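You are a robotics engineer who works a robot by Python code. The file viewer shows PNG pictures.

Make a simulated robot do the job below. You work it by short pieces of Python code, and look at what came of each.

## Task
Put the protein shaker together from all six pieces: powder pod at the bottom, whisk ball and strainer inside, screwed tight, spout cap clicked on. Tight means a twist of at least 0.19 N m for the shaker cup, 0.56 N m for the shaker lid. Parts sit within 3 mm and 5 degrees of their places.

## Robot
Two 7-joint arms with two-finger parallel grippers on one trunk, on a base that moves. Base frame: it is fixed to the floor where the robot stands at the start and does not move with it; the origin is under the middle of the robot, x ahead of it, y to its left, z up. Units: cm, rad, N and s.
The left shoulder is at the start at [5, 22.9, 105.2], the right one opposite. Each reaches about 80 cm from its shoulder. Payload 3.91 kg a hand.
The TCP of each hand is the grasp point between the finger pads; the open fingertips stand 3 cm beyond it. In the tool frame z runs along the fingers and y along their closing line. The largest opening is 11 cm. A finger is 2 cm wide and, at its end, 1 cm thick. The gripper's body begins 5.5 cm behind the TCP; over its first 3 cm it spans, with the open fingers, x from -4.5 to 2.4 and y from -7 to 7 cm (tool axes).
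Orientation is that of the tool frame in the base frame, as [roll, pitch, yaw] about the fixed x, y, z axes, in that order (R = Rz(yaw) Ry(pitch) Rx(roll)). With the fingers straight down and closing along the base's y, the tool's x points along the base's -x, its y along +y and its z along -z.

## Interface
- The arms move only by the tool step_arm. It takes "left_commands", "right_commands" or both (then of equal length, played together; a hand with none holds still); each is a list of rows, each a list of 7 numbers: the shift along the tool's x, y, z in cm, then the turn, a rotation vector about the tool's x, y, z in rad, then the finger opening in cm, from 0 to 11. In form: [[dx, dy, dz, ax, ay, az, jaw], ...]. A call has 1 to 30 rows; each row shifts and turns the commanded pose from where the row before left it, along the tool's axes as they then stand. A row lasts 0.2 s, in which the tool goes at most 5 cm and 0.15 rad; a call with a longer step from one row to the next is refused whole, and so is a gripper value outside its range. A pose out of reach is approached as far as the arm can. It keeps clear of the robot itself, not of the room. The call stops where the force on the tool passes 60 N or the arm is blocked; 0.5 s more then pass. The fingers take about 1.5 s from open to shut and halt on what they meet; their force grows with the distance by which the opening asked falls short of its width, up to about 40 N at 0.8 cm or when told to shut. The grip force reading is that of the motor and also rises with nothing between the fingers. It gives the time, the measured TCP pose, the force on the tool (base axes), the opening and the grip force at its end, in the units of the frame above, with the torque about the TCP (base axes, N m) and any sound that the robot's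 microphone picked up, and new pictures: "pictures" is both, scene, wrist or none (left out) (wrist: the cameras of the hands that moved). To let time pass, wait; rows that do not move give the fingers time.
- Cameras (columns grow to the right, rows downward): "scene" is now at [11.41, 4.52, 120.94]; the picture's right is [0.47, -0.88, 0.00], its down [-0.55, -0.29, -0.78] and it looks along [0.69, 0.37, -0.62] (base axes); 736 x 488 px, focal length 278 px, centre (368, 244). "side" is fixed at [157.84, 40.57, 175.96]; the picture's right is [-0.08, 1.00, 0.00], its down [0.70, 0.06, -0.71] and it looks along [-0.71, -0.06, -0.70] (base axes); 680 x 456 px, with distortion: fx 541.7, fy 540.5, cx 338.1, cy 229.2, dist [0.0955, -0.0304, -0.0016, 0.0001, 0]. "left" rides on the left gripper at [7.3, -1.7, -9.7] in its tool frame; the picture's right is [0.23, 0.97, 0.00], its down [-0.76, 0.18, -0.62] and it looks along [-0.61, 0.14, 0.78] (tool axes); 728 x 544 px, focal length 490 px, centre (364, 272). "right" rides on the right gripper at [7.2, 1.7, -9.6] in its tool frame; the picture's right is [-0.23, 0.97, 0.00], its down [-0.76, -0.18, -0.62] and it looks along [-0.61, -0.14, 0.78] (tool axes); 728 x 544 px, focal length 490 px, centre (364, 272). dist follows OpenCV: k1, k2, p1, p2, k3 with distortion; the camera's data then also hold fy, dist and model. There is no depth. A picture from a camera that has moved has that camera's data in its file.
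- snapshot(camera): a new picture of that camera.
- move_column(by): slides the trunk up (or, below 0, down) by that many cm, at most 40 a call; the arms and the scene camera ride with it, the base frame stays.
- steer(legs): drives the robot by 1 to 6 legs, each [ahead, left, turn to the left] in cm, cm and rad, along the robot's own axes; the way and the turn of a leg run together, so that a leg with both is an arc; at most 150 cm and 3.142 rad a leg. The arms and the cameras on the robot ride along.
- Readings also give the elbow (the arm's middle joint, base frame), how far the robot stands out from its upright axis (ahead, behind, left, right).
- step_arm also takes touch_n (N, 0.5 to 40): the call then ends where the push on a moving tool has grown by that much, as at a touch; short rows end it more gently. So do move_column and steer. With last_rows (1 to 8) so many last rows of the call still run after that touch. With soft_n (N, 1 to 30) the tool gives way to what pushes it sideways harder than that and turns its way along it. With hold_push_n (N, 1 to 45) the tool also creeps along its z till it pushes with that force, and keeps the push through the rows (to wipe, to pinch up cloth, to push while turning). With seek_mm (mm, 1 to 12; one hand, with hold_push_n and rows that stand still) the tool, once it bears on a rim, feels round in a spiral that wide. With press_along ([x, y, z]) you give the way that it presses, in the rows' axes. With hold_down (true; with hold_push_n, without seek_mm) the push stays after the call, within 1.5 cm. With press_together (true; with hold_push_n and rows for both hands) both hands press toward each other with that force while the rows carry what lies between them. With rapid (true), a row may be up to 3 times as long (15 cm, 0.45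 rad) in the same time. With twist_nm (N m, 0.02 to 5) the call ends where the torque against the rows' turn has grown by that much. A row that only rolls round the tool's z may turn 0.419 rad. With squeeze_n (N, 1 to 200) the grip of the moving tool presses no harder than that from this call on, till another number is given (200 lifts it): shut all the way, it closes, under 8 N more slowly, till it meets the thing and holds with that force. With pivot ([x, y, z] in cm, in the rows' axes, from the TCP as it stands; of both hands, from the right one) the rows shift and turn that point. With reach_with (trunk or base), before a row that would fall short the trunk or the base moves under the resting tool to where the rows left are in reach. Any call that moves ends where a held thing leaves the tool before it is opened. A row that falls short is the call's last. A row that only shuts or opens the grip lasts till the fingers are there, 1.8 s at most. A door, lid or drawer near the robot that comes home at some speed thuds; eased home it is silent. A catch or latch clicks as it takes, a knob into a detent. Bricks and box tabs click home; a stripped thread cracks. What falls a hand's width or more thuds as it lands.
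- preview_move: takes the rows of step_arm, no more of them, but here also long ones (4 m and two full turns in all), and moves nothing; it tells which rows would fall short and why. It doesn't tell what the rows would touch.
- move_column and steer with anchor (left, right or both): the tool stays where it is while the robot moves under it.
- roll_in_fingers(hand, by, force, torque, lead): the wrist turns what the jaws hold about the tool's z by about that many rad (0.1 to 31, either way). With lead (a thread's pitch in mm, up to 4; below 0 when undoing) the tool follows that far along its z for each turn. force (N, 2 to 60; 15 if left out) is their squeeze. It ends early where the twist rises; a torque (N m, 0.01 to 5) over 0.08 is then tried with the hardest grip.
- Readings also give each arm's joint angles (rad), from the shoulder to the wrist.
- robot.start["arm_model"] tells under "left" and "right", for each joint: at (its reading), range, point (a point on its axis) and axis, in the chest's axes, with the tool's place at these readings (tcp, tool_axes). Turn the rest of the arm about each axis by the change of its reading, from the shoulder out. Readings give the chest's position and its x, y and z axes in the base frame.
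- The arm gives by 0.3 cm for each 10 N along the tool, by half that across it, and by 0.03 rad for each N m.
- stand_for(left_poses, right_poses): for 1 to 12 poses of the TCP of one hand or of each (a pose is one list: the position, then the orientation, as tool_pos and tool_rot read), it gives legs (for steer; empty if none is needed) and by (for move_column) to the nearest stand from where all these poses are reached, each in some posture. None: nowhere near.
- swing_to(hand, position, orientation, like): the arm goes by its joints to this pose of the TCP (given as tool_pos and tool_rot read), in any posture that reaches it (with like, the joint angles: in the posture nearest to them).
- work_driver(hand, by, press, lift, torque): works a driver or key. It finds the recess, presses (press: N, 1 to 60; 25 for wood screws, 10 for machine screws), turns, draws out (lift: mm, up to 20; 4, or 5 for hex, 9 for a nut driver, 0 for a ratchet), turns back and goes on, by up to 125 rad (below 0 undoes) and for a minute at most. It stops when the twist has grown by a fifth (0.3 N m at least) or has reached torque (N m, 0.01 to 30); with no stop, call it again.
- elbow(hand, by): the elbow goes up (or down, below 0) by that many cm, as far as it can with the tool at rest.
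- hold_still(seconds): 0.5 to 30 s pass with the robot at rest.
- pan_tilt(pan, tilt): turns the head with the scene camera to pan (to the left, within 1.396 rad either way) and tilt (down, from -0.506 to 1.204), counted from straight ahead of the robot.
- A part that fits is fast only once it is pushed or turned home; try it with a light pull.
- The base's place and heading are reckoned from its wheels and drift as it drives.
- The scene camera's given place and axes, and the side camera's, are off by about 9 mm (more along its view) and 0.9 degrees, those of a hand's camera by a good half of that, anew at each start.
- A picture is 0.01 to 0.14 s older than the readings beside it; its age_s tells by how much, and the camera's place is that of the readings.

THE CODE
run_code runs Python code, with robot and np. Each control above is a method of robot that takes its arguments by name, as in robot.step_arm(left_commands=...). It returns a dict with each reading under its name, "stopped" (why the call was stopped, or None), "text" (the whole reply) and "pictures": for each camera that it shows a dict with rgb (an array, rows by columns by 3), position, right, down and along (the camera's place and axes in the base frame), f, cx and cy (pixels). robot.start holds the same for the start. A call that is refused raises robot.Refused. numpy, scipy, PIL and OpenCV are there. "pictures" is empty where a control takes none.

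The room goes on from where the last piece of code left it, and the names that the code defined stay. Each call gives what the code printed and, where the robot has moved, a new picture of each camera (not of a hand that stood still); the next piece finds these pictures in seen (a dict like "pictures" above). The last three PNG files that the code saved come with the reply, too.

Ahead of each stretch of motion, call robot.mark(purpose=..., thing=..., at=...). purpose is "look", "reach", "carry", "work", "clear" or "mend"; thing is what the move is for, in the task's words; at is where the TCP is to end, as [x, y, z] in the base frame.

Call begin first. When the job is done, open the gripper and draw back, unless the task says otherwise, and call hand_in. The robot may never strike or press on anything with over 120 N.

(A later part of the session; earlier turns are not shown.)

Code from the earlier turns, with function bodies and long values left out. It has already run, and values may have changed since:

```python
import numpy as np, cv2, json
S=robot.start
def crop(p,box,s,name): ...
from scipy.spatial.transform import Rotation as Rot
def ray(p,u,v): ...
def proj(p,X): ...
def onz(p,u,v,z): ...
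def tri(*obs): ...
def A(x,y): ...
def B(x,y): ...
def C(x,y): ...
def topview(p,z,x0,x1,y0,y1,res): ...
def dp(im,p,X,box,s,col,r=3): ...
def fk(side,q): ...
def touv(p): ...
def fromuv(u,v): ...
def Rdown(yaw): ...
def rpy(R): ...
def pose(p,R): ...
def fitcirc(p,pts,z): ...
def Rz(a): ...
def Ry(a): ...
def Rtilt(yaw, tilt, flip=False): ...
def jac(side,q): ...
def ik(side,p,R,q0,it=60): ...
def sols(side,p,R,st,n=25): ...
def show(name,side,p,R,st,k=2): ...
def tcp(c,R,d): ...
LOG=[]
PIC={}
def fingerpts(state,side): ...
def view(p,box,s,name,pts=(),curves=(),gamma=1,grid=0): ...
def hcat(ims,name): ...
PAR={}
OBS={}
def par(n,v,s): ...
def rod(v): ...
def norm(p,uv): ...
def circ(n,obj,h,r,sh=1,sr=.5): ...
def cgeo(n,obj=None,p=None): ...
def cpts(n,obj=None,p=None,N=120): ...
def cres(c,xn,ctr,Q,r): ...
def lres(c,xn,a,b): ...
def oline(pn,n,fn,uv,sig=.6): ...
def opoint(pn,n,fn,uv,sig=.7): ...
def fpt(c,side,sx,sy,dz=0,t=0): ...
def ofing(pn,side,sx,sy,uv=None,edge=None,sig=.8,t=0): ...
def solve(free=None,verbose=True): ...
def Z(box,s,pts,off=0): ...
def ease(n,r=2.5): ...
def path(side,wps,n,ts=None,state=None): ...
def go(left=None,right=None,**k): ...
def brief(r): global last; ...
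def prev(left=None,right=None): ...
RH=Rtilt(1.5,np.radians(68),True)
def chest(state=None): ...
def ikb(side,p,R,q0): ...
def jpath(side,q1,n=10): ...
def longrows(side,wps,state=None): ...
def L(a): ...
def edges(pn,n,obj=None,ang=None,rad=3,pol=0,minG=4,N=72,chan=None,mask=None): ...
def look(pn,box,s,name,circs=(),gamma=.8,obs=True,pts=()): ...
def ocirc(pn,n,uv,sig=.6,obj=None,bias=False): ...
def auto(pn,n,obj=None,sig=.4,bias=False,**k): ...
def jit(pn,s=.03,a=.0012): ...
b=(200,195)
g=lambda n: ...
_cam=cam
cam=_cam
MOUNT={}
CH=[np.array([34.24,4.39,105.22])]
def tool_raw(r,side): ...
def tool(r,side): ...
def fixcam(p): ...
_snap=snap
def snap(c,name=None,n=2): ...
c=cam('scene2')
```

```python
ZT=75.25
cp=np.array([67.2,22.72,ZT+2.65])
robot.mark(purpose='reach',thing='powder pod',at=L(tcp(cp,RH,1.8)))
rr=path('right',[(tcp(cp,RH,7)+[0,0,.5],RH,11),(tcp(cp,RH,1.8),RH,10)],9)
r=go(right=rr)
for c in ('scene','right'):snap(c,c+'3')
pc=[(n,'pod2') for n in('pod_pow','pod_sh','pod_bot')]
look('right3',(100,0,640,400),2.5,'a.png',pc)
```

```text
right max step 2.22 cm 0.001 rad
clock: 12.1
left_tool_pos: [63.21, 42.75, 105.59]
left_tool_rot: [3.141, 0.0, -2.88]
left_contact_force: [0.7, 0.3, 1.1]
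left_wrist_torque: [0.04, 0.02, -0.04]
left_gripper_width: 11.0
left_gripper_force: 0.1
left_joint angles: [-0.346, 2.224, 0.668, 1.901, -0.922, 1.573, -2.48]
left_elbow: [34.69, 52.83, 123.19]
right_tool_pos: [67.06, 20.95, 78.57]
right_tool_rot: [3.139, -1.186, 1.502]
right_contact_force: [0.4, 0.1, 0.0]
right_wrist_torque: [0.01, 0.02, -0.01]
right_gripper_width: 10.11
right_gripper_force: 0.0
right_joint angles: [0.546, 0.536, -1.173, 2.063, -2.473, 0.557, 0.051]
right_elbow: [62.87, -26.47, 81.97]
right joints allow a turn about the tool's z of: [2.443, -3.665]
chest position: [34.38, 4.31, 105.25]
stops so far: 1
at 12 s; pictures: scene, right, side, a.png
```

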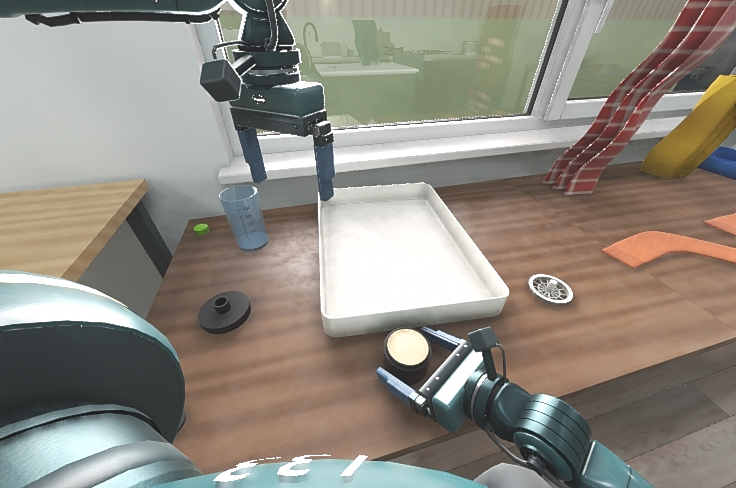

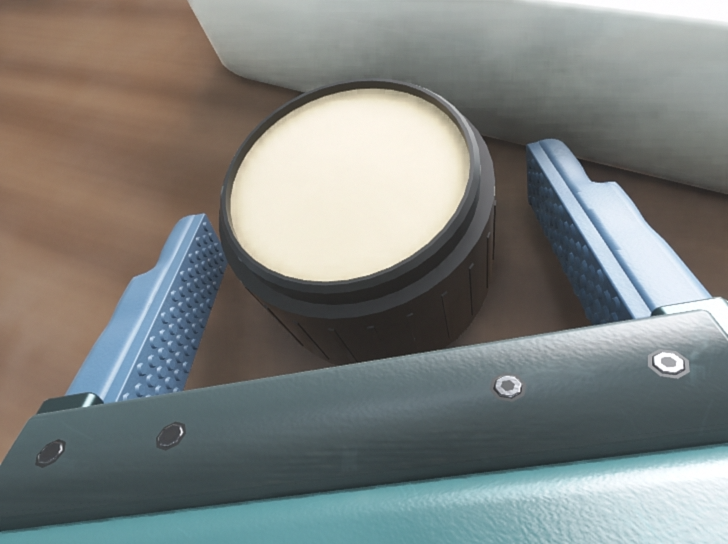

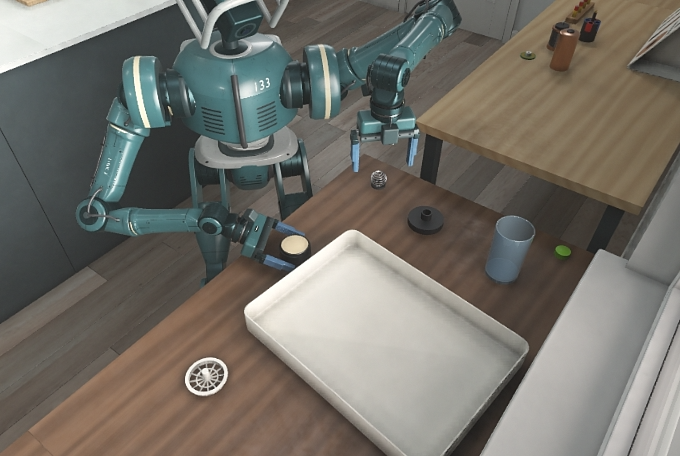

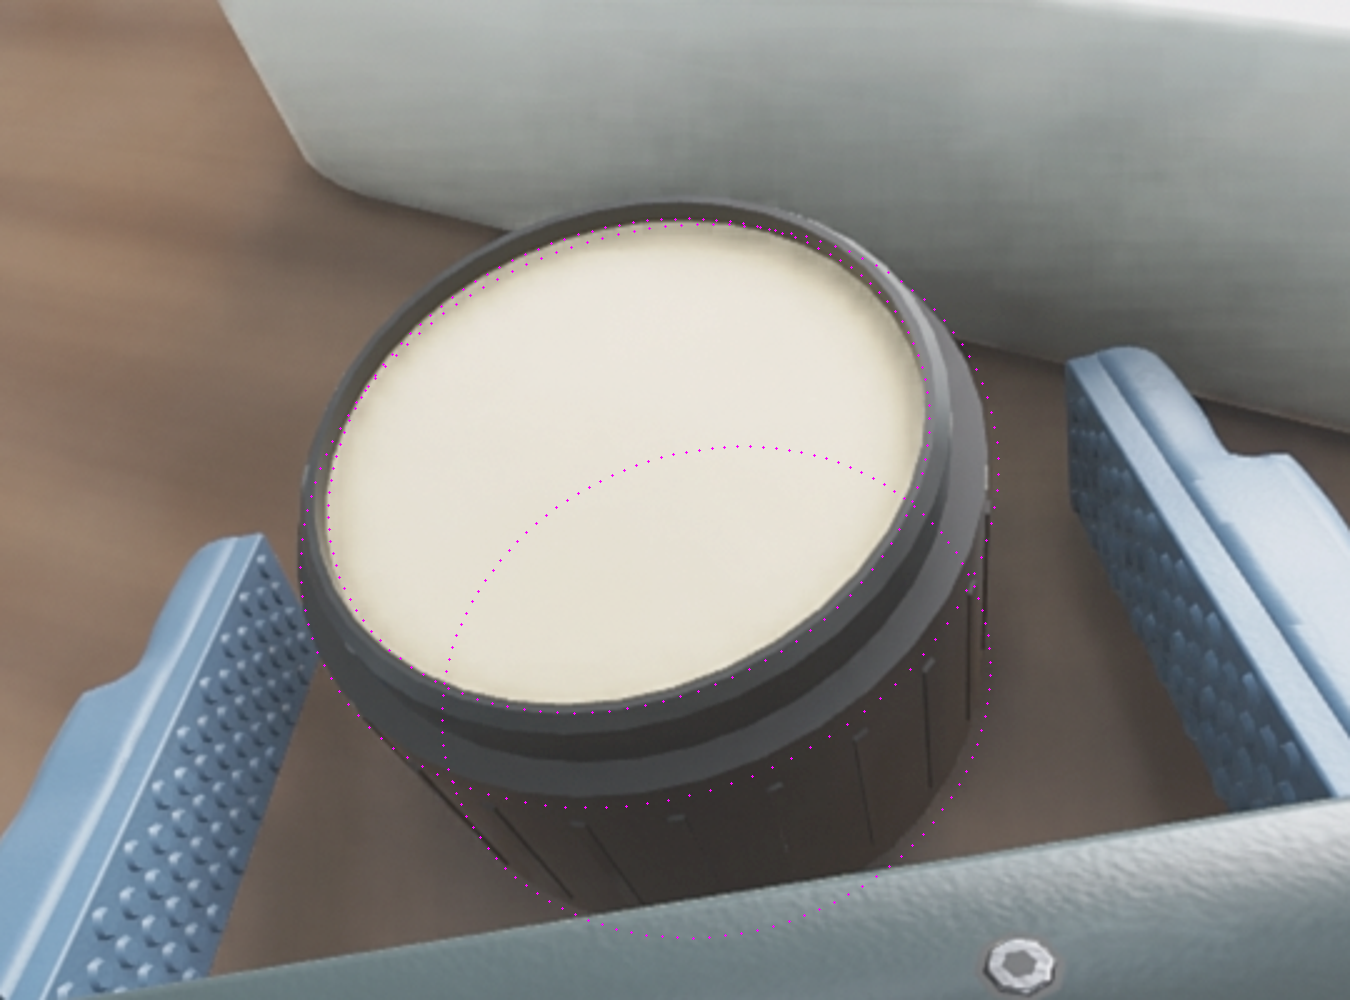

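```python
r=go(right=[[0,0,0,0,0,0,0]],squeeze_n=25)
pl=[66,69,100];R=Rtilt(1.0,.2)@Rz(-1.3)
ql,_=ikb('left',pl,R,[1.6,1.24,-1.2,1.33,-1.8,1.85,-1.1]);print(ql)
robot.mark(purpose='reach',thing='shaker cup',at=[66.9,73.3,88.7])
r=robot.swing_to(hand='left',position=L(pl),orientation=L(rpy(R)),like=L(ql));brief(r)
for c in ('scene','right','left','side'):snap(c,c+'4')
cc=['cup_top','cup_fl','cup_bot']
look('left4',(100,0,640,400),2.5,'a.png',cc)
```

```text
clock: 13.4
left_tool_pos: [63.22, 42.75, 105.64]
left_tool_rot: [3.141, 0.0, -2.88]
left_contact_force: [0.0, -0.2, 0.1]
left_mean force: [0.06, 0.27, -0.02]
left_wrist_torque: [0.0, 0.0, -0.03]
left_gripper_width: 11.0
left_gripper_force: 0.1
left_joint angles: [-0.346, 2.225, 0.668, 1.899, -0.92, 1.573, -2.48]
left_elbow: [34.99, 52.68, 123.36]
right_tool_pos: [67.06, 20.96, 78.59]
right_tool_rot: [3.139, -1.186, 1.502]
right_contact_force: [-0.5, -0.1, 0.2]
right_mean force: [0.12, 0.4, 0.08]
right_wrist_torque: [-0.03, -0.02, -0.01]
right_gripper_width: 7.62
right_gripper_force: 23.1
right_joint angles: [0.546, 0.536, -1.173, 2.063, -2.473, 0.557, 0.051]
right_elbow: [63.35, -26.2, 81.89]
right joints allow a turn about the tool's z of: [2.443, -3.665]
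chest position: [34.38, 4.32, 105.25]
stops so far: 1

[ 1.621  1.237 -1.189  1.318 -1.816  1.847 -1.089]
clock: 17.5
left_tool_pos: [66.02, 68.98, 99.92]
left_tool_rot: [-2.951, 0.049, -0.836]
left_contact_force: [-0.8, 0.2, 0.1]
left_wrist_torque: [-0.01, -0.01, -0.01]
left_gripper_width: 11.0
left_gripper_force: 0.1
left_joint angles: [1.592, 1.23, -1.15, 1.314, -1.826, 1.855, -1.093]
left_elbow: [37.54, 58.36, 106.41]
right_tool_pos: [67.06, 20.96, 78.59]
right_tool_rot: [3.139, -1.186, 1.502]
right_contact_force: [0.0, 0.2, -1.5]
right_wrist_torque: [-0.01, -0.01, -0.03]
right_gripper_width: 7.61
right_gripper_force: 23.3
right_joint angles: [0.546, 0.536, -1.176, 2.059, -2.473, 0.552, 0.049]
right_elbow: [63.26, -26.19, 82.01]
chest position: [34.39, 4.33, 105.27]
stops so far: 1
at 18 s; pictures: scene, right, left, side, a.png
```

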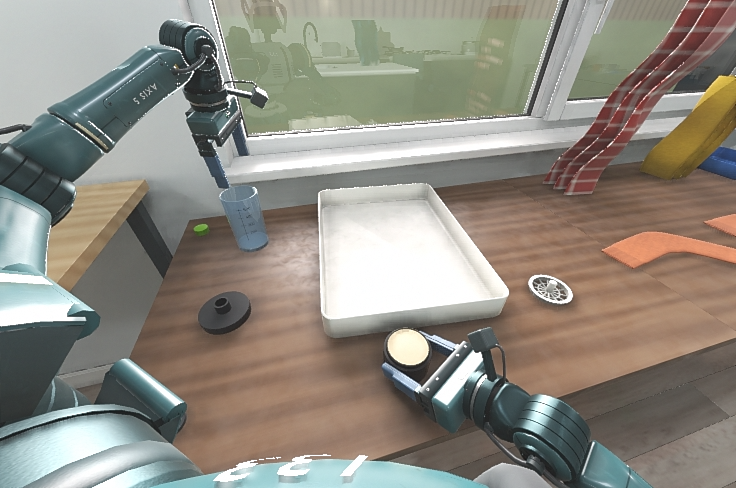

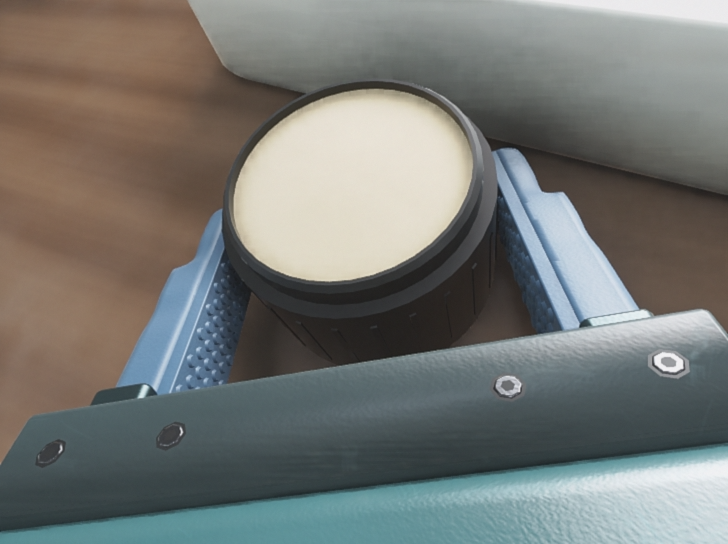

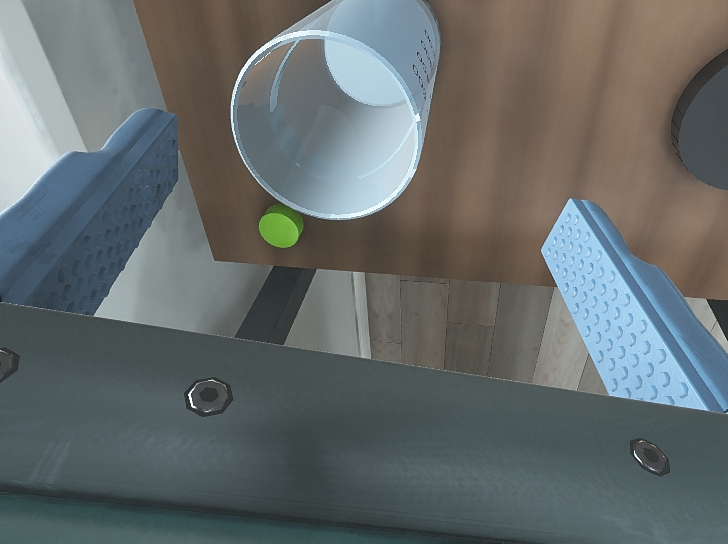

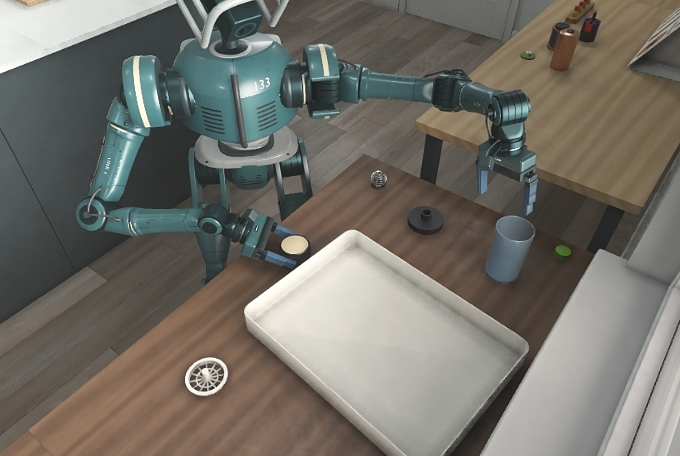

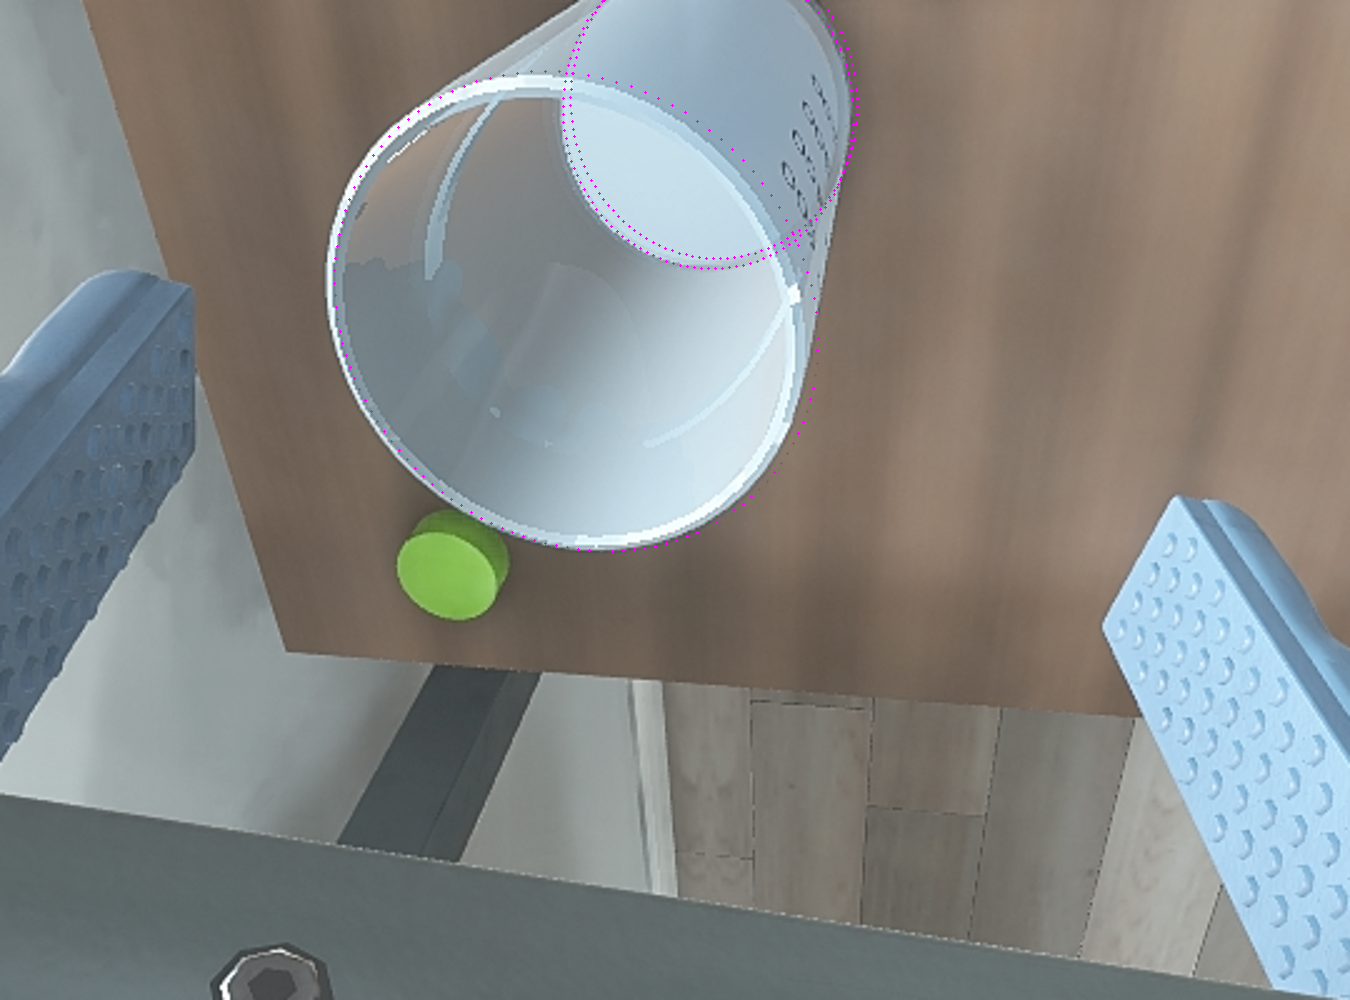

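```python
for pn in ('right3','right4','left4'):jit(pn,.05,.001)
PIC['right4']['jit']='j_right3';PAR.pop('j_right4')
for k in('position','right','down','along'):PIC['right4'][k]=PIC['right3'][k]
PIC['right4']['state']['bt_right']=PIC['right3']['state']['bt_right']
par('pod3',PAR['pod2'],2)
b=(100,0)
ocirc('left4','cup_top',Z(b,2.5,[(326,280),(380,437),(490,527),(600,549),(740,500),(807,340),(750,187),(650,102),(530,73),(400,125)]),sig=.5)
circ('cup_flin','cup',1,3.6)
ocirc('left4','cup_flin',Z(b,2.5,[(561,110),(580,190),(640,250),(710,267),(765,255)]))
ocirc('left4','cap_top',Z(b,2.5,[(397,565),(440,532),(497,585),(458,620),(415,602),(480,550)]),sig=.5)
ocirc('left4','cap_bot',Z(b,2.5,[(450,510),(425,518),(509,562),(503,540)]))
print(auto('right3','pod_pow','pod2',pol=-1,rad=6,ang=(-100,100)),auto('right4','pod_pow','pod3',pol=-1,rad=6,ang=(-100,100)))
ocirc('right3','pod_neck',Z(b,2.5,[(690,196),(560,222),(800,215),(420,302),(340,397),(570,733),(750,690),(880,585),(948,440),(400,680)]),obj='pod2',sig=.6)
ocirc('right3','pod_sh',Z(b,2.5,[(298,560),(590,796),(780,745),(920,625),(988,450),(965,350)]),obj='pod2',sig=.8)
def gripcon(pn,obj,side,h,sig=.04):
    def f(c):
        t,R=tool(c['state'],side);t=t+(PAR[c['jit']][:3] if c.get('jit') else 0)
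        return np.array([(np.r_[PAR[obj][:2],PAR['zt'][0]+h]-t)@R[:,1]])
    OBS[(pn,'grip'+obj)]=(f,1/sig,np.zeros(2))
gripcon('right4','pod3','right',2.6)
solve(verbose=False)
auto('left4','lid_top',ang=(-100,100),pol=0,minG=3,rad=2)
solve(verbose=('cam','zt','pod','fing','cup','j_','cap','lid'))
print(tool(PIC['right4']['state'],'right')[0],tool(PIC['left4']['state'],'left')[0])
```

```text
41 41
cost 168.97814702864747
cam_scene [ 0.895  1.122 -0.1    0.015  0.004  0.004] +- [0.129 0.14  0.115 0.002 0.002 0.002]
cam_side [ 0.397  0.075  1.347  0.005  0.004 -0.003] +- [0.432 0.456 0.257 0.004 0.003 0.002]
cam_left [-0.306  0.305  0.666 -0.002 -0.003  0.005] +- [0.028 0.043 0.045 0.002 0.002 0.001]
cam_right [ 0.113  0.094 -1.     0.004 -0.01   0.004] +- [0.037 0.052 0.051 0.003 0.002 0.002]
fing [0.958 2.98 ] +- [0.009 0.048]
zt [75.254] +- [0.07]
lid [51.063 55.661] +- [0.061 0.062]
cap [59.742 88.665] +- [0.086 0.124]
cup [66.909 73.324] +- [0.053 0.072]
pod [70.814 16.05 ] +- [0.063 0.073]
pod_pow [4.943 3.206] +- [0.043 0.012]
pod_sh [4.301 3.841] +- [0.047 0.017]
pod_bot [0.    3.812] +- [0.01  0.025]
cup_top [14.683  4.195] +- [0.096 0.024]
cup_fl [0.82  3.758] +- [0.102 0.045]
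cup_bot [0.    3.812] +- [0.01  0.141]
lid_top [1.603 4.662] +- [0.076 0.026]
lid_bot [0.    4.736] +- [0.01 0.05]
cap_top [1.423 1.788] +- [0.109 0.021]
cap_bot [-0.     1.774] +- [0.01  0.059]
pod2 [67.154 22.772] +- [0.038 0.057]
pod_neck [4.925 3.484] +- [0.044 0.015]
j_left0 [ 0.016 -0.001  0.011  0.    -0.    -0.001] +- [0.058 0.057 0.051 0.001 0.001 0.001]
j_right2 [ 0.019 -0.036 -0.119 -0.001  0.    -0.   ] +- [0.044 0.052 0.06  0.001 0.001 0.001]
j_scene0 [-0.018  0.003 -0.004  0.     0.     0.001] +- [0.058 0.057 0.056 0.001 0.001 0.001]
j_scene1 [-0.052  0.113 -0.007  0.001  0.     0.   ] +- [0.059 0.077 0.055 0.001 0.001 0.001]
j_scene2 [ 0.08  -0.126  0.006 -0.001 -0.001 -0.001] +- [0.066 0.079 0.057 0.001 0.001 0.001]
j_right3 [ 0.033 -0.061  0.021  0.001  0.     0.   ] +- [0.037 0.041 0.042 0.001 0.001 0.001]
j_left4 [-0.004 -0.019  0.009  0.    -0.    -0.   ] +- [0.046 0.048 0.047 0.001 0.001 0.001]
pod3 [67.22  22.749] +- [0.038 0.057]
cup_flin [0.928 3.693] +- [0.336 0.101]
big: [(('right1', 'fright1-1'), 1.1), (('right1', 'eright1-1'), 1.8), (('right1', 'fright-1-1'), 0.8), (('right1', 'eright-1-1'), 1.8), (('right1', 'eright11'), 0.9), (('right1', 'fright-11'), 1.1), (('right1', 'eright-11'), 1.2), (('scene0', 'lid_bot'), 0.9), (('left1', 'cup_fl'), 0.8), (('right2', 'pod_sh'), 1.2), (('side2', 'fright11'), 1.7), (('side2', 'fright-1-1'), 1.8), (('right3', 'pod_pow'), 0.9), (('right4', 'pod_pow'), 0.9), (('right3', 'pod_neck'), 1.5), (('right3', 'pod_sh'), 1.2)]
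[67.034 20.938 78.54 ] [65.977 68.992 99.917]
at 18 s; pictures: none, as the robot has not moved
```

```python
cu=PAR['cup'].copy();po=PAR['pod3'].copy();Rg=Rdown(2.6)
prev(longrows('left',[([*cu,94],Rg,11),([*cu,88.9],Rg,11),([*cu,98],Rg,9),([*po,98],Rdown(4.9),9),([*po,93],Rdown(4.9),9),([*po,93],Rdown(2.6),9),([*po,93],Rdown(-.4),9)]))
ll=path('left',[([*cu,94.5],Rg,11),([*cu,88.9],Rg,10.2)],9)
r=go(left=ll)
snap('left','left5')
look('left5',(100,0,640,400),2.5,'a.png',['cup_top','cup_flin','cap_top'])
```

```text
every row is in reach
left max step 2.12 cm 0.077 rad
clock: 19.8
left_tool_pos: [66.95, 73.36, 88.97]
left_tool_rot: [-3.136, 0.003, -0.543]
left_contact_force: [0.0, 0.3, 0.0]
left_wrist_torque: [0.02, 0.01, 0.02]
left_gripper_width: 10.21
left_gripper_force: 0.1
left_joint angles: [1.419, 1.094, -1.178, 0.899, -1.794, 1.726, -1.03]
left_elbow: [41.66, 57.77, 103.56]
right_tool_pos: [67.05, 20.95, 78.59]
right_tool_rot: [3.139, -1.186, 1.502]
right_contact_force: [-0.4, 0.1, 0.6]
right_wrist_torque: [0.0, 0.0, -0.02]
right_gripper_width: 7.61
right_gripper_force: 23.1
right_joint angles: [0.546, 0.536, -1.176, 2.061, -2.473, 0.552, 0.049]
right_elbow: [63.26, -26.19, 82.01]
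left joints allow a turn about the tool's z of: [1.92, -4.014]
chest position: [34.38, 4.34, 105.26]
stops so far: 1
at 20 s; pictures: scene, left, side, a.png
```

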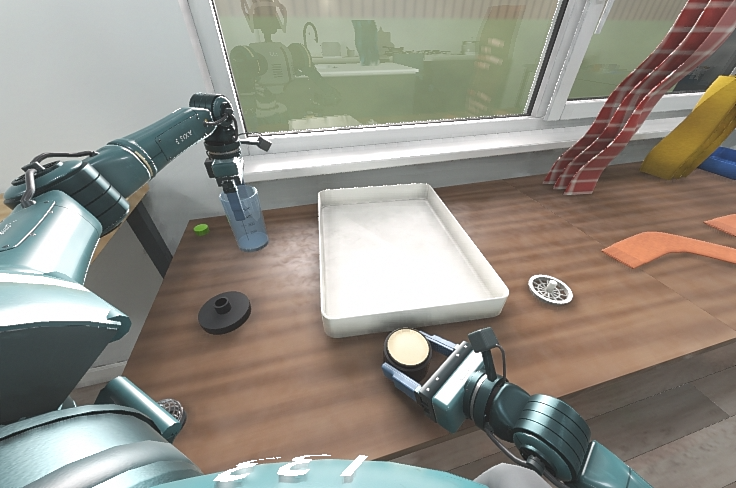

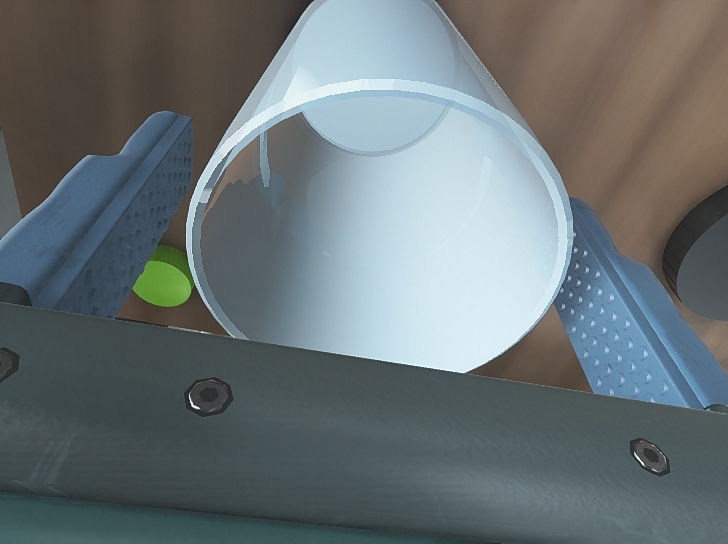

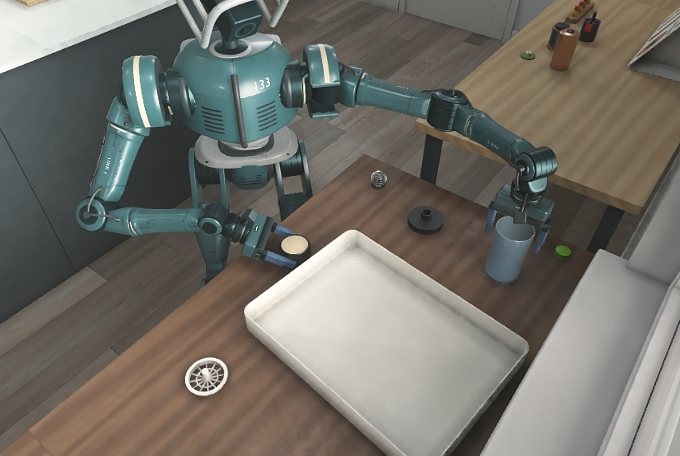

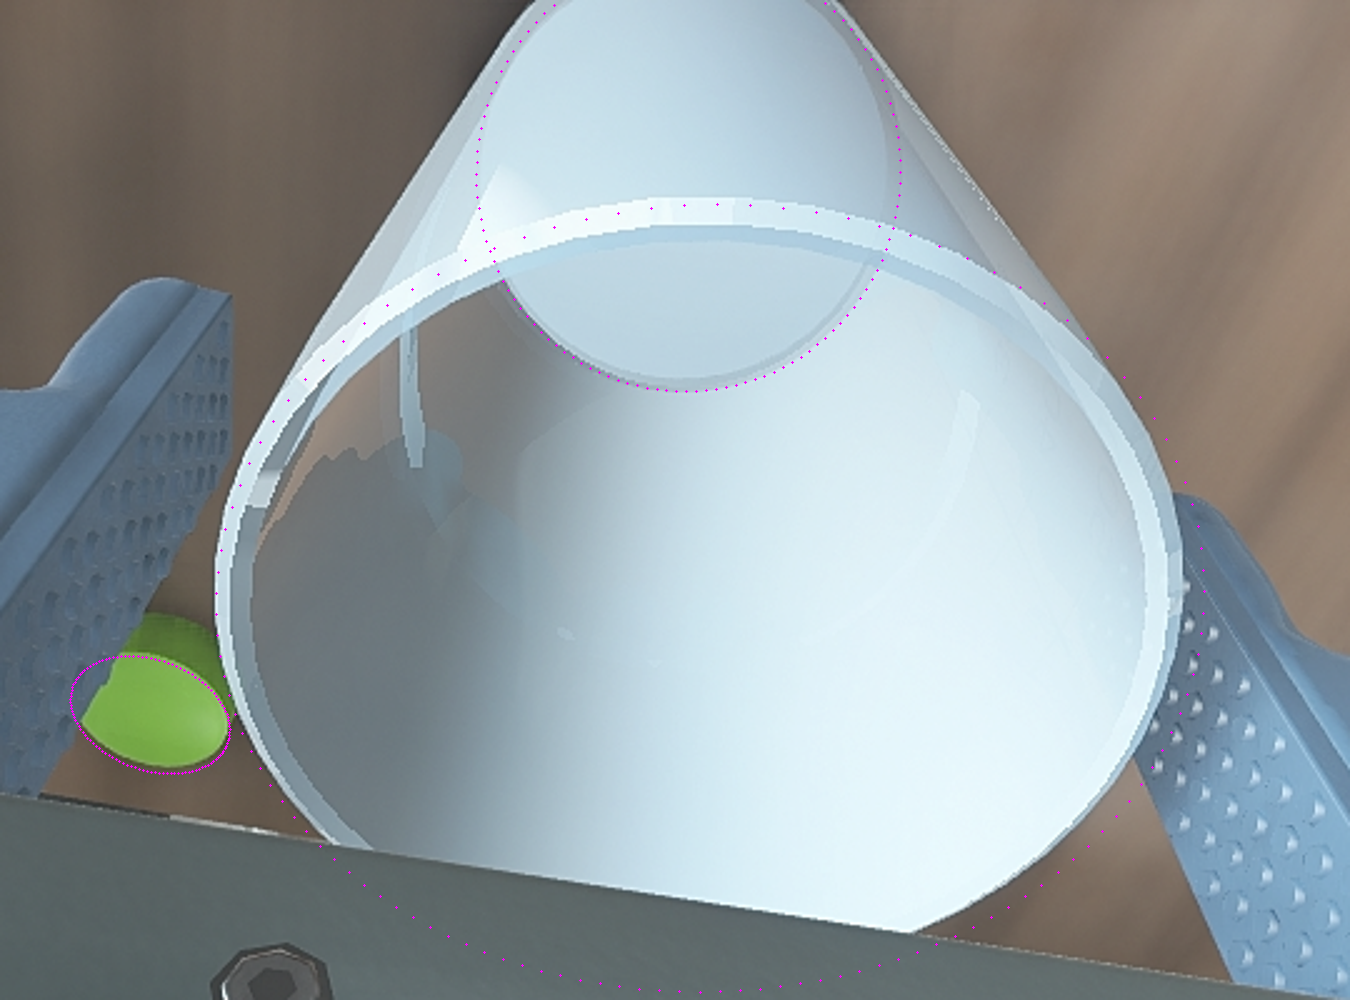

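```python
jit('left5',.05,.001);b=(100,0)
circ('cup_in','cup',14.5,3.9)
ocirc('left5','cup_top',Z(b,2.5,[(215,595),(240,732),(330,843),(262,425),(400,290),(560,215),(700,197),(860,222),(1000,276),(1120,390),(1183,590),(1140,755),(1040,856),(920,930)]),sig=.6)
ocirc('left5','cup_in',Z(b,2.5,[(231,595),(700,225),(560,243),(860,248),(1000,303),(1146,590),(1110,440)]),sig=1)
ocirc('left5','cup_flin',Z(b,2.5,[(503,280),(570,357),(685,390),(800,356),(880,262)]),sig=.8)
print(auto('left5','cap_top',pol=-1,rad=4,chan=[0,1,0],mask=lambda u,v:u>150 and u<189))
print(auto('left5','lid_top',pol=-1,rad=3,ang=(-60,100),minG=3),auto('left5','lid_bot',pol=1,rad=3,ang=(-60,60),minG=3))
solve(verbose=('cam','zt','pod3','fing','cup','j_','cap','lid'))
def intool(pn,side,X):
    p=PIC[pn];t,R=tool(p['state'],side);t=t+(PAR[p['jit']][:3] if p.get('jit') else 0);return R.T@(np.array(X)-t)
print(intool('left5','left',cgeo('cup_top')[0]),intool('left5','left',cgeo('cup_bot')[0]))
```

```text
35
8 2
cost 207.64719048425943
cam_scene [ 0.875  1.092 -0.141  0.014  0.005  0.004] +- [0.127 0.138 0.115 0.002 0.002 0.002]
cam_side [ 0.352  0.171  1.198  0.005  0.005 -0.002] +- [0.427 0.45  0.245 0.003 0.003 0.001]
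cam_left [-0.281  0.312  0.639 -0.003 -0.005  0.004] +- [0.024 0.042 0.047 0.002 0.001 0.001]
cam_right [ 0.113  0.101 -1.011  0.004 -0.01   0.004] +- [0.037 0.053 0.052 0.003 0.002 0.002]
fing [0.957 2.963] +- [0.009 0.05 ]
zt [75.207] +- [0.066]
lid [51.047 55.701] +- [0.055 0.052]
cap [59.724 88.835] +- [0.075 0.098]
cup [66.899 73.401] +- [0.04  0.045]
cup_top [14.601  4.216] +- [0.071 0.016]
cup_fl [0.751 3.753] +- [0.092 0.045]
cup_bot [-0.     3.859] +- [0.01 0.14]
lid_top [1.581 4.667] +- [0.07  0.025]
lid_bot [0.    4.754] +- [0.01  0.048]
cap_top [1.316 1.773] +- [0.099 0.014]
cap_bot [-0.001  1.826] +- [0.01 0.06]
j_left0 [ 0.011  0.009 -0.005  0.     0.    -0.001] +- [0.057 0.057 0.05  0.001 0.001 0.001]
j_right2 [ 0.026 -0.053 -0.122 -0.001  0.    -0.   ] +- [0.044 0.054 0.06  0.001 0.001 0.001]
j_scene0 [-0.013 -0.007  0.001 -0.     0.     0.001] +- [0.057 0.057 0.056 0.001 0.001 0.001]
j_scene1 [-0.057  0.119 -0.011  0.001  0.001  0.   ] +- [0.06  0.078 0.055 0.001 0.001 0.001]
j_scene2 [ 0.075 -0.11   0.005 -0.001 -0.001 -0.001] +- [0.064 0.074 0.057 0.001 0.001 0.001]
j_right3 [ 0.037 -0.061  0.007  0.001  0.    -0.   ] +- [0.037 0.042 0.041 0.001 0.001 0.001]
j_left4 [-0.001 -0.002 -0.029  0.    -0.    -0.   ] +- [0.037 0.038 0.045 0.001 0.001 0.001]
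pod3 [67.221 22.749] +- [0.038 0.058]
cup_flin [0.937 3.691] +- [0.206 0.069]
j_left5 [ 0.013 -0.024  0.097  0.001  0.     0.   ] +- [0.038 0.04  0.043 0.001 0.001 0.001]
cup_in [14.447  3.994] +- [0.087 0.022]
big: [(('right1', 'fright1-1'), 1.0), (('right1', 'eright1-1'), 1.8), (('right1', 'eright-1-1'), 1.9), (('right1', 'eright11'), 0.9), (('right1', 'fright-11'), 1.1), (('right1', 'eright-11'), 1.2), (('side1', 'fleft-11'), 0.8), (('scene0', 'lid_bot'), 0.9), (('left1', 'cup_fl'), 1.1), (('right2', 'pod_sh'), 1.2), (('side2', 'fright11'), 1.7), (('side2', 'fright-1-1'), 1.8), (('right3', 'pod_pow'), 0.9), (('right4', 'pod_pow'), 0.9), (('right3', 'pod_neck'), 1.5), (('right3', 'pod_sh'), 1.2), (('left5', 'cup_top'), 1.2), (('left5', 'cup_in'), 2.7), (('left5', 'cup_flin'), 0.8)]
[-0.01  -0.035 -0.843] [ 0.046  0.037 13.758]
at 20 s; pictures: none, as the robot has not moved
```

```python
CH[0]=np.array([34.29,4.37,105.24])
r=go(left=[[0,0,0,0,0,0,0]],squeeze_n=12)
snap('left','left6')
assert 7.9<r['left_gripper_width']<8.7
po=PAR['pod3'].copy()
robot.mark(purpose='carry',thing='shaker cup',at=L([*po,93.3]))
ll=path('left',[([cu[0],cu[1]-1,94],Rdown(2.7),0),([67,64,98],Rdown(3.2),0),([67.2,32,98],Rdown(4.45),0),([*po,95.0],Rdown(4.75),0)],23,ts=[.13,.3,.82,1])
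r=go(left=ll)
for c in ('scene','right','left','side'):snap(c,c+'7')
par('cup@left',[0.03,0,13.76,0,0],np.array([.3,.3,.15,.02,.02]))
par('cupH',[*po,81.24],1)
look('right7',(100,0,640,400),2.5,'a.png',[(n,'cupH') for n in('cup_bot','cup_fl')])
```

```text
clock: 21.3
left_tool_pos: [66.87, 73.46, 89.09]
left_tool_rot: [-3.136, 0.003, -0.542]
left_contact_force: [0.7, 0.9, 0.7]
left_mean force: [0.03, -0.01, 0.06]
left_wrist_torque: [0.01, 0.04, 0.04]
left_gripper_width: 8.32
left_gripper_force: 8.7
left_joint angles: [1.421, 1.094, -1.176, 0.897, -1.794, 1.728, -1.031]
left_elbow: [41.66, 57.77, 103.56]
right_tool_pos: [67.06, 20.95, 78.59]
right_tool_rot: [3.139, -1.186, 1.502]
right_contact_force: [0.6, 0.4, -0.6]
right_mean force: [0.1, -0.3, 0.13]
right_wrist_torque: [-0.03, 0.0, -0.01]
right_gripper_width: 7.61
right_gripper_force: 22.9
right_joint angles: [0.546, 0.536, -1.176, 2.061, -2.473, 0.552, 0.049]
right_elbow: [63.26, -26.19, 82.01]
left joints allow a turn about the tool's z of: [1.92, -4.014]
chest position: [34.39, 4.33, 105.26]
stops so far: 1

left max step 3.07 cm 0.139 rad
clock: 26.4
left_tool_pos: [67.49, 22.82, 94.98]
left_tool_rot: [-3.137, 0.005, 1.61]
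left_contact_force: [-0.7, 0.4, -1.5]
left_wrist_torque: [0.03, -0.01, 0.03]
left_gripper_width: 8.32
left_gripper_force: 8.5
left_joint angles: [1.751, 0.593, -1.473, 2.025, -1.344, 1.681, 2.801]
left_elbow: [54.64, 49.58, 110.28]
right_tool_pos: [67.05, 20.96, 78.59]
right_tool_rot: [3.139, -1.186, 1.502]
right_contact_force: [0.0, -0.3, 0.7]
right_wrist_torque: [0.01, 0.01, -0.03]
right_gripper_width: 7.61
right_gripper_force: 23.1
right_joint angles: [0.546, 0.536, -1.173, 2.063, -2.473, 0.555, 0.049]
right_elbow: [63.03, -26.37, 82.11]
left joints allow a turn about the tool's z of: [5.76, -0.175]
chest position: [34.26, 4.45, 105.25]
stops so far: 1
at 26 s; pictures: scene, left, side, a.png
```

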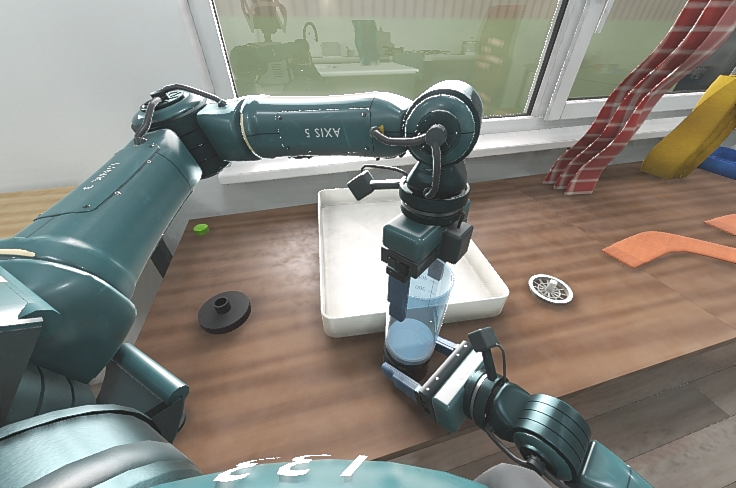

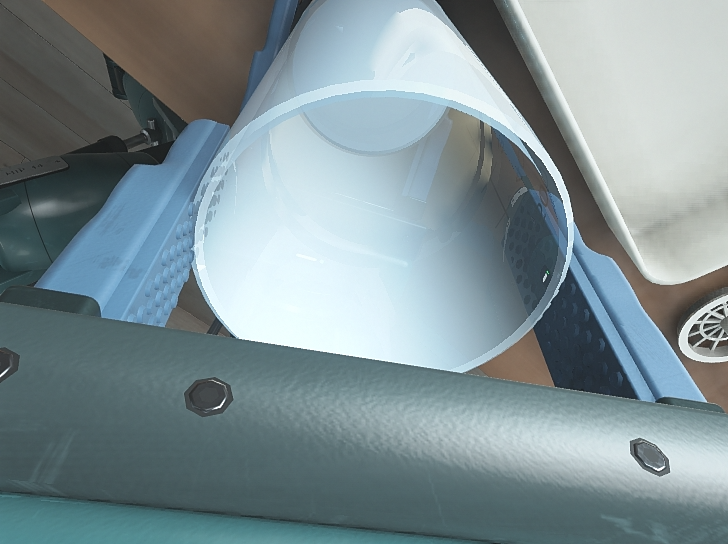

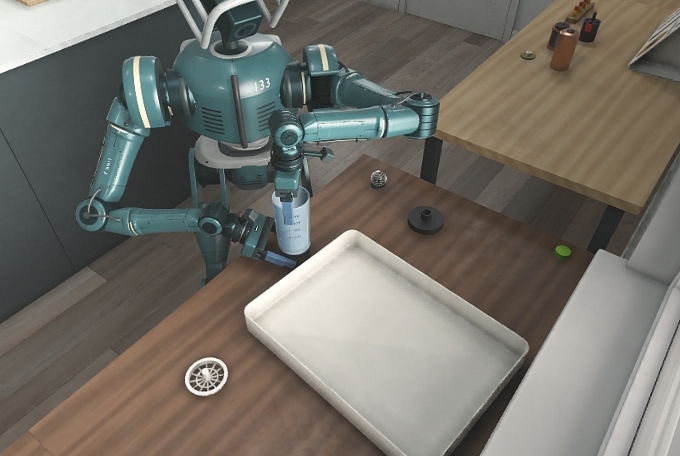

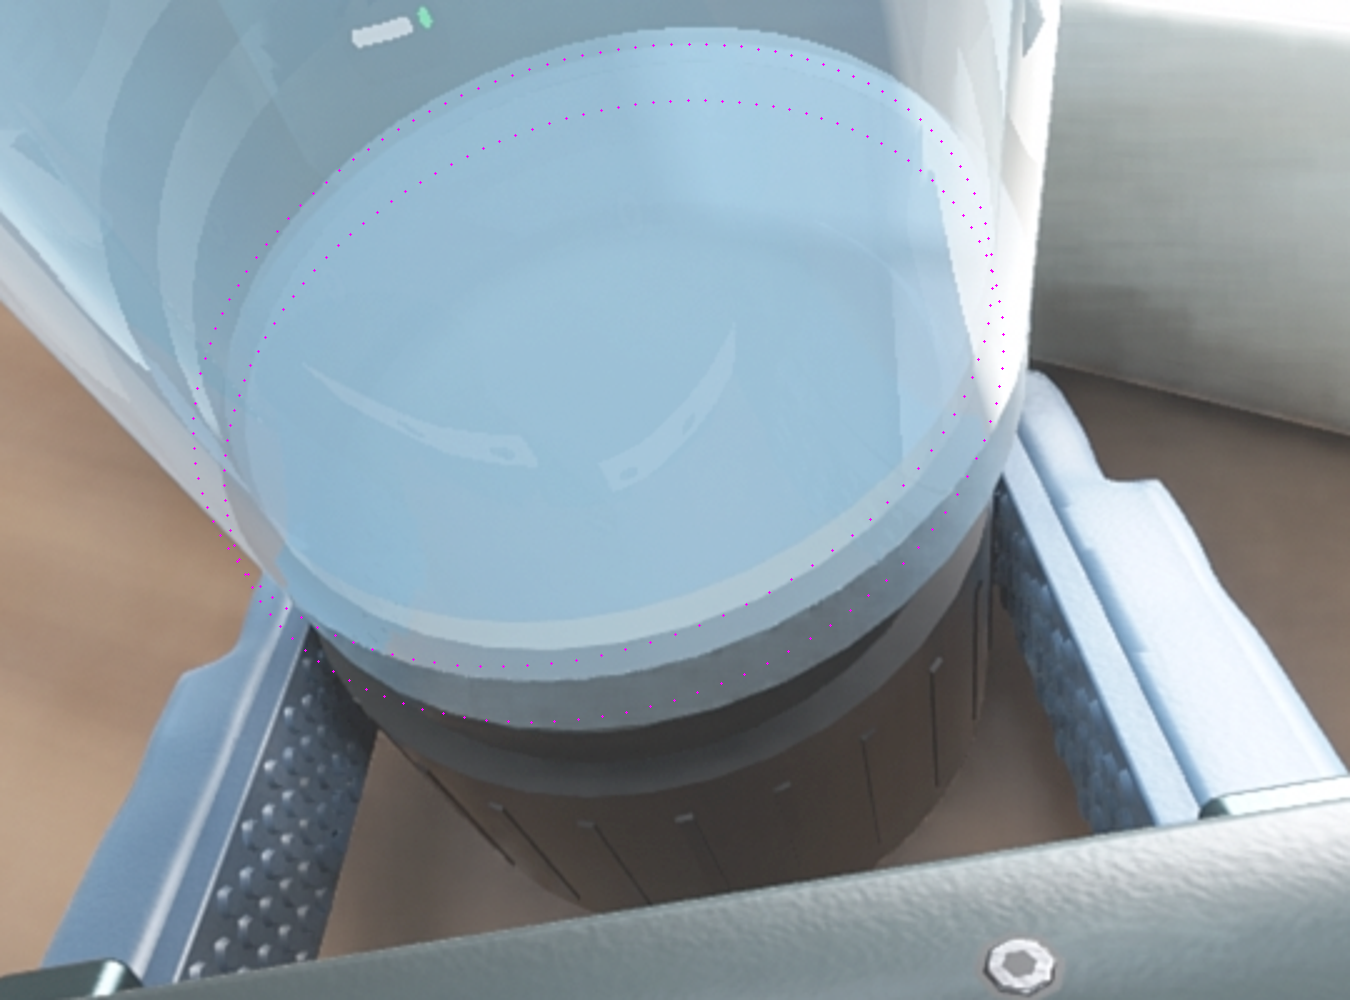

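```python
def same(pn,ref):
    for k in('position','right','down','along','jit'):PIC[pn][k]=PIC[ref].get(k)
same('right7','right3');b=(100,0)
t,R=tool(last,'left');print(t,R[:,2],'bottom by tool',t+R@[.046,.07,13.76])
par('cupH',t+R@[.046,.07,13.76],np.array([1,1,.1]))
circ('cup_ft','cup',.95,3.65,.1,.1)
ocirc('right7','cup_ft',Z(b,2.5,[(226,400),(300,218),(450,95),(700,27),(900,80),(1000,250),(530,620),(750,570),(900,460),(400,606)]),obj='cupH',sig=1)
ocirc('right7','cup_bot',Z(b,2.5,[(400,697),(570,730),(750,695),(900,610),(1000,475)]),obj='cupH',sig=1)
solve(['cupH','cup_ft','cup_bot'],('cupH','cup_ft','cup_bot'));print(PAR['pod3'])
look('right7',(160,0,540,360),3.5,'a.png',[(n,'cupH') for n in('cup_bot','cup_ft')]+[('pod_sh','pod3')],gamma=1.2)
same('scene7','scene2')
look('scene7',(360,250,510,410),7,'b.png',[(n,'cupH') for n in('cup_bot','cup_ft','cup_top')]+[('pod_bot','pod3')])
print('cam box',tri((cam('scene7'),482,339),(cam('side7'),243,213)))
look('side7',(200,160,340,280),9,'c.png',[(n,'cupH') for n in('cup_bot','cup_top')])
```

```text
[67.433 22.778 94.991] [-0.004 -0.004 -1.   ] bottom by tool [67.445 22.776 81.231]
cost 194.01007289947245
cupH [67.515 22.55  81.194] +- [0.016 0.107 0.094]
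cup_ft [1.115 3.5  ] +- [0.066 0.044]
cup_bot [-0.002  3.853] +- [0.01  0.069]
big: [(('right1', 'fright1-1'), 1.0), (('right1', 'eright1-1'), 1.8), (('right1', 'eright-1-1'), 1.9), (('right1', 'eright11'), 0.9), (('right1', 'fright-11'), 1.1), (('right1', 'eright-11'), 1.2), (('side1', 'fleft-11'), 0.8), (('scene0', 'lid_bot'), 0.9), (('left1', 'cup_fl'), 1.1), (('right2', 'pod_sh'), 1.2), (('side2', 'fright11'), 1.7), (('side2', 'fright-1-1'), 1.8), (('right3', 'pod_pow'), 0.9), (('right4', 'pod_pow'), 0.9), (('right3', 'pod_neck'), 1.5), (('right3', 'pod_sh'), 1.2), (('left5', 'cup_top'), 1.2), (('left5', 'cup_in'), 2.7), (('left5', 'cup_flin'), 0.8), (('right7', 'cup_bot'), 1.2)]
[67.221 22.749]
cam box (array([68.137, 12.808, 90.755]), [0.63, 0.63])
at 26 s; pictures: a.png, b.png, c.png
```

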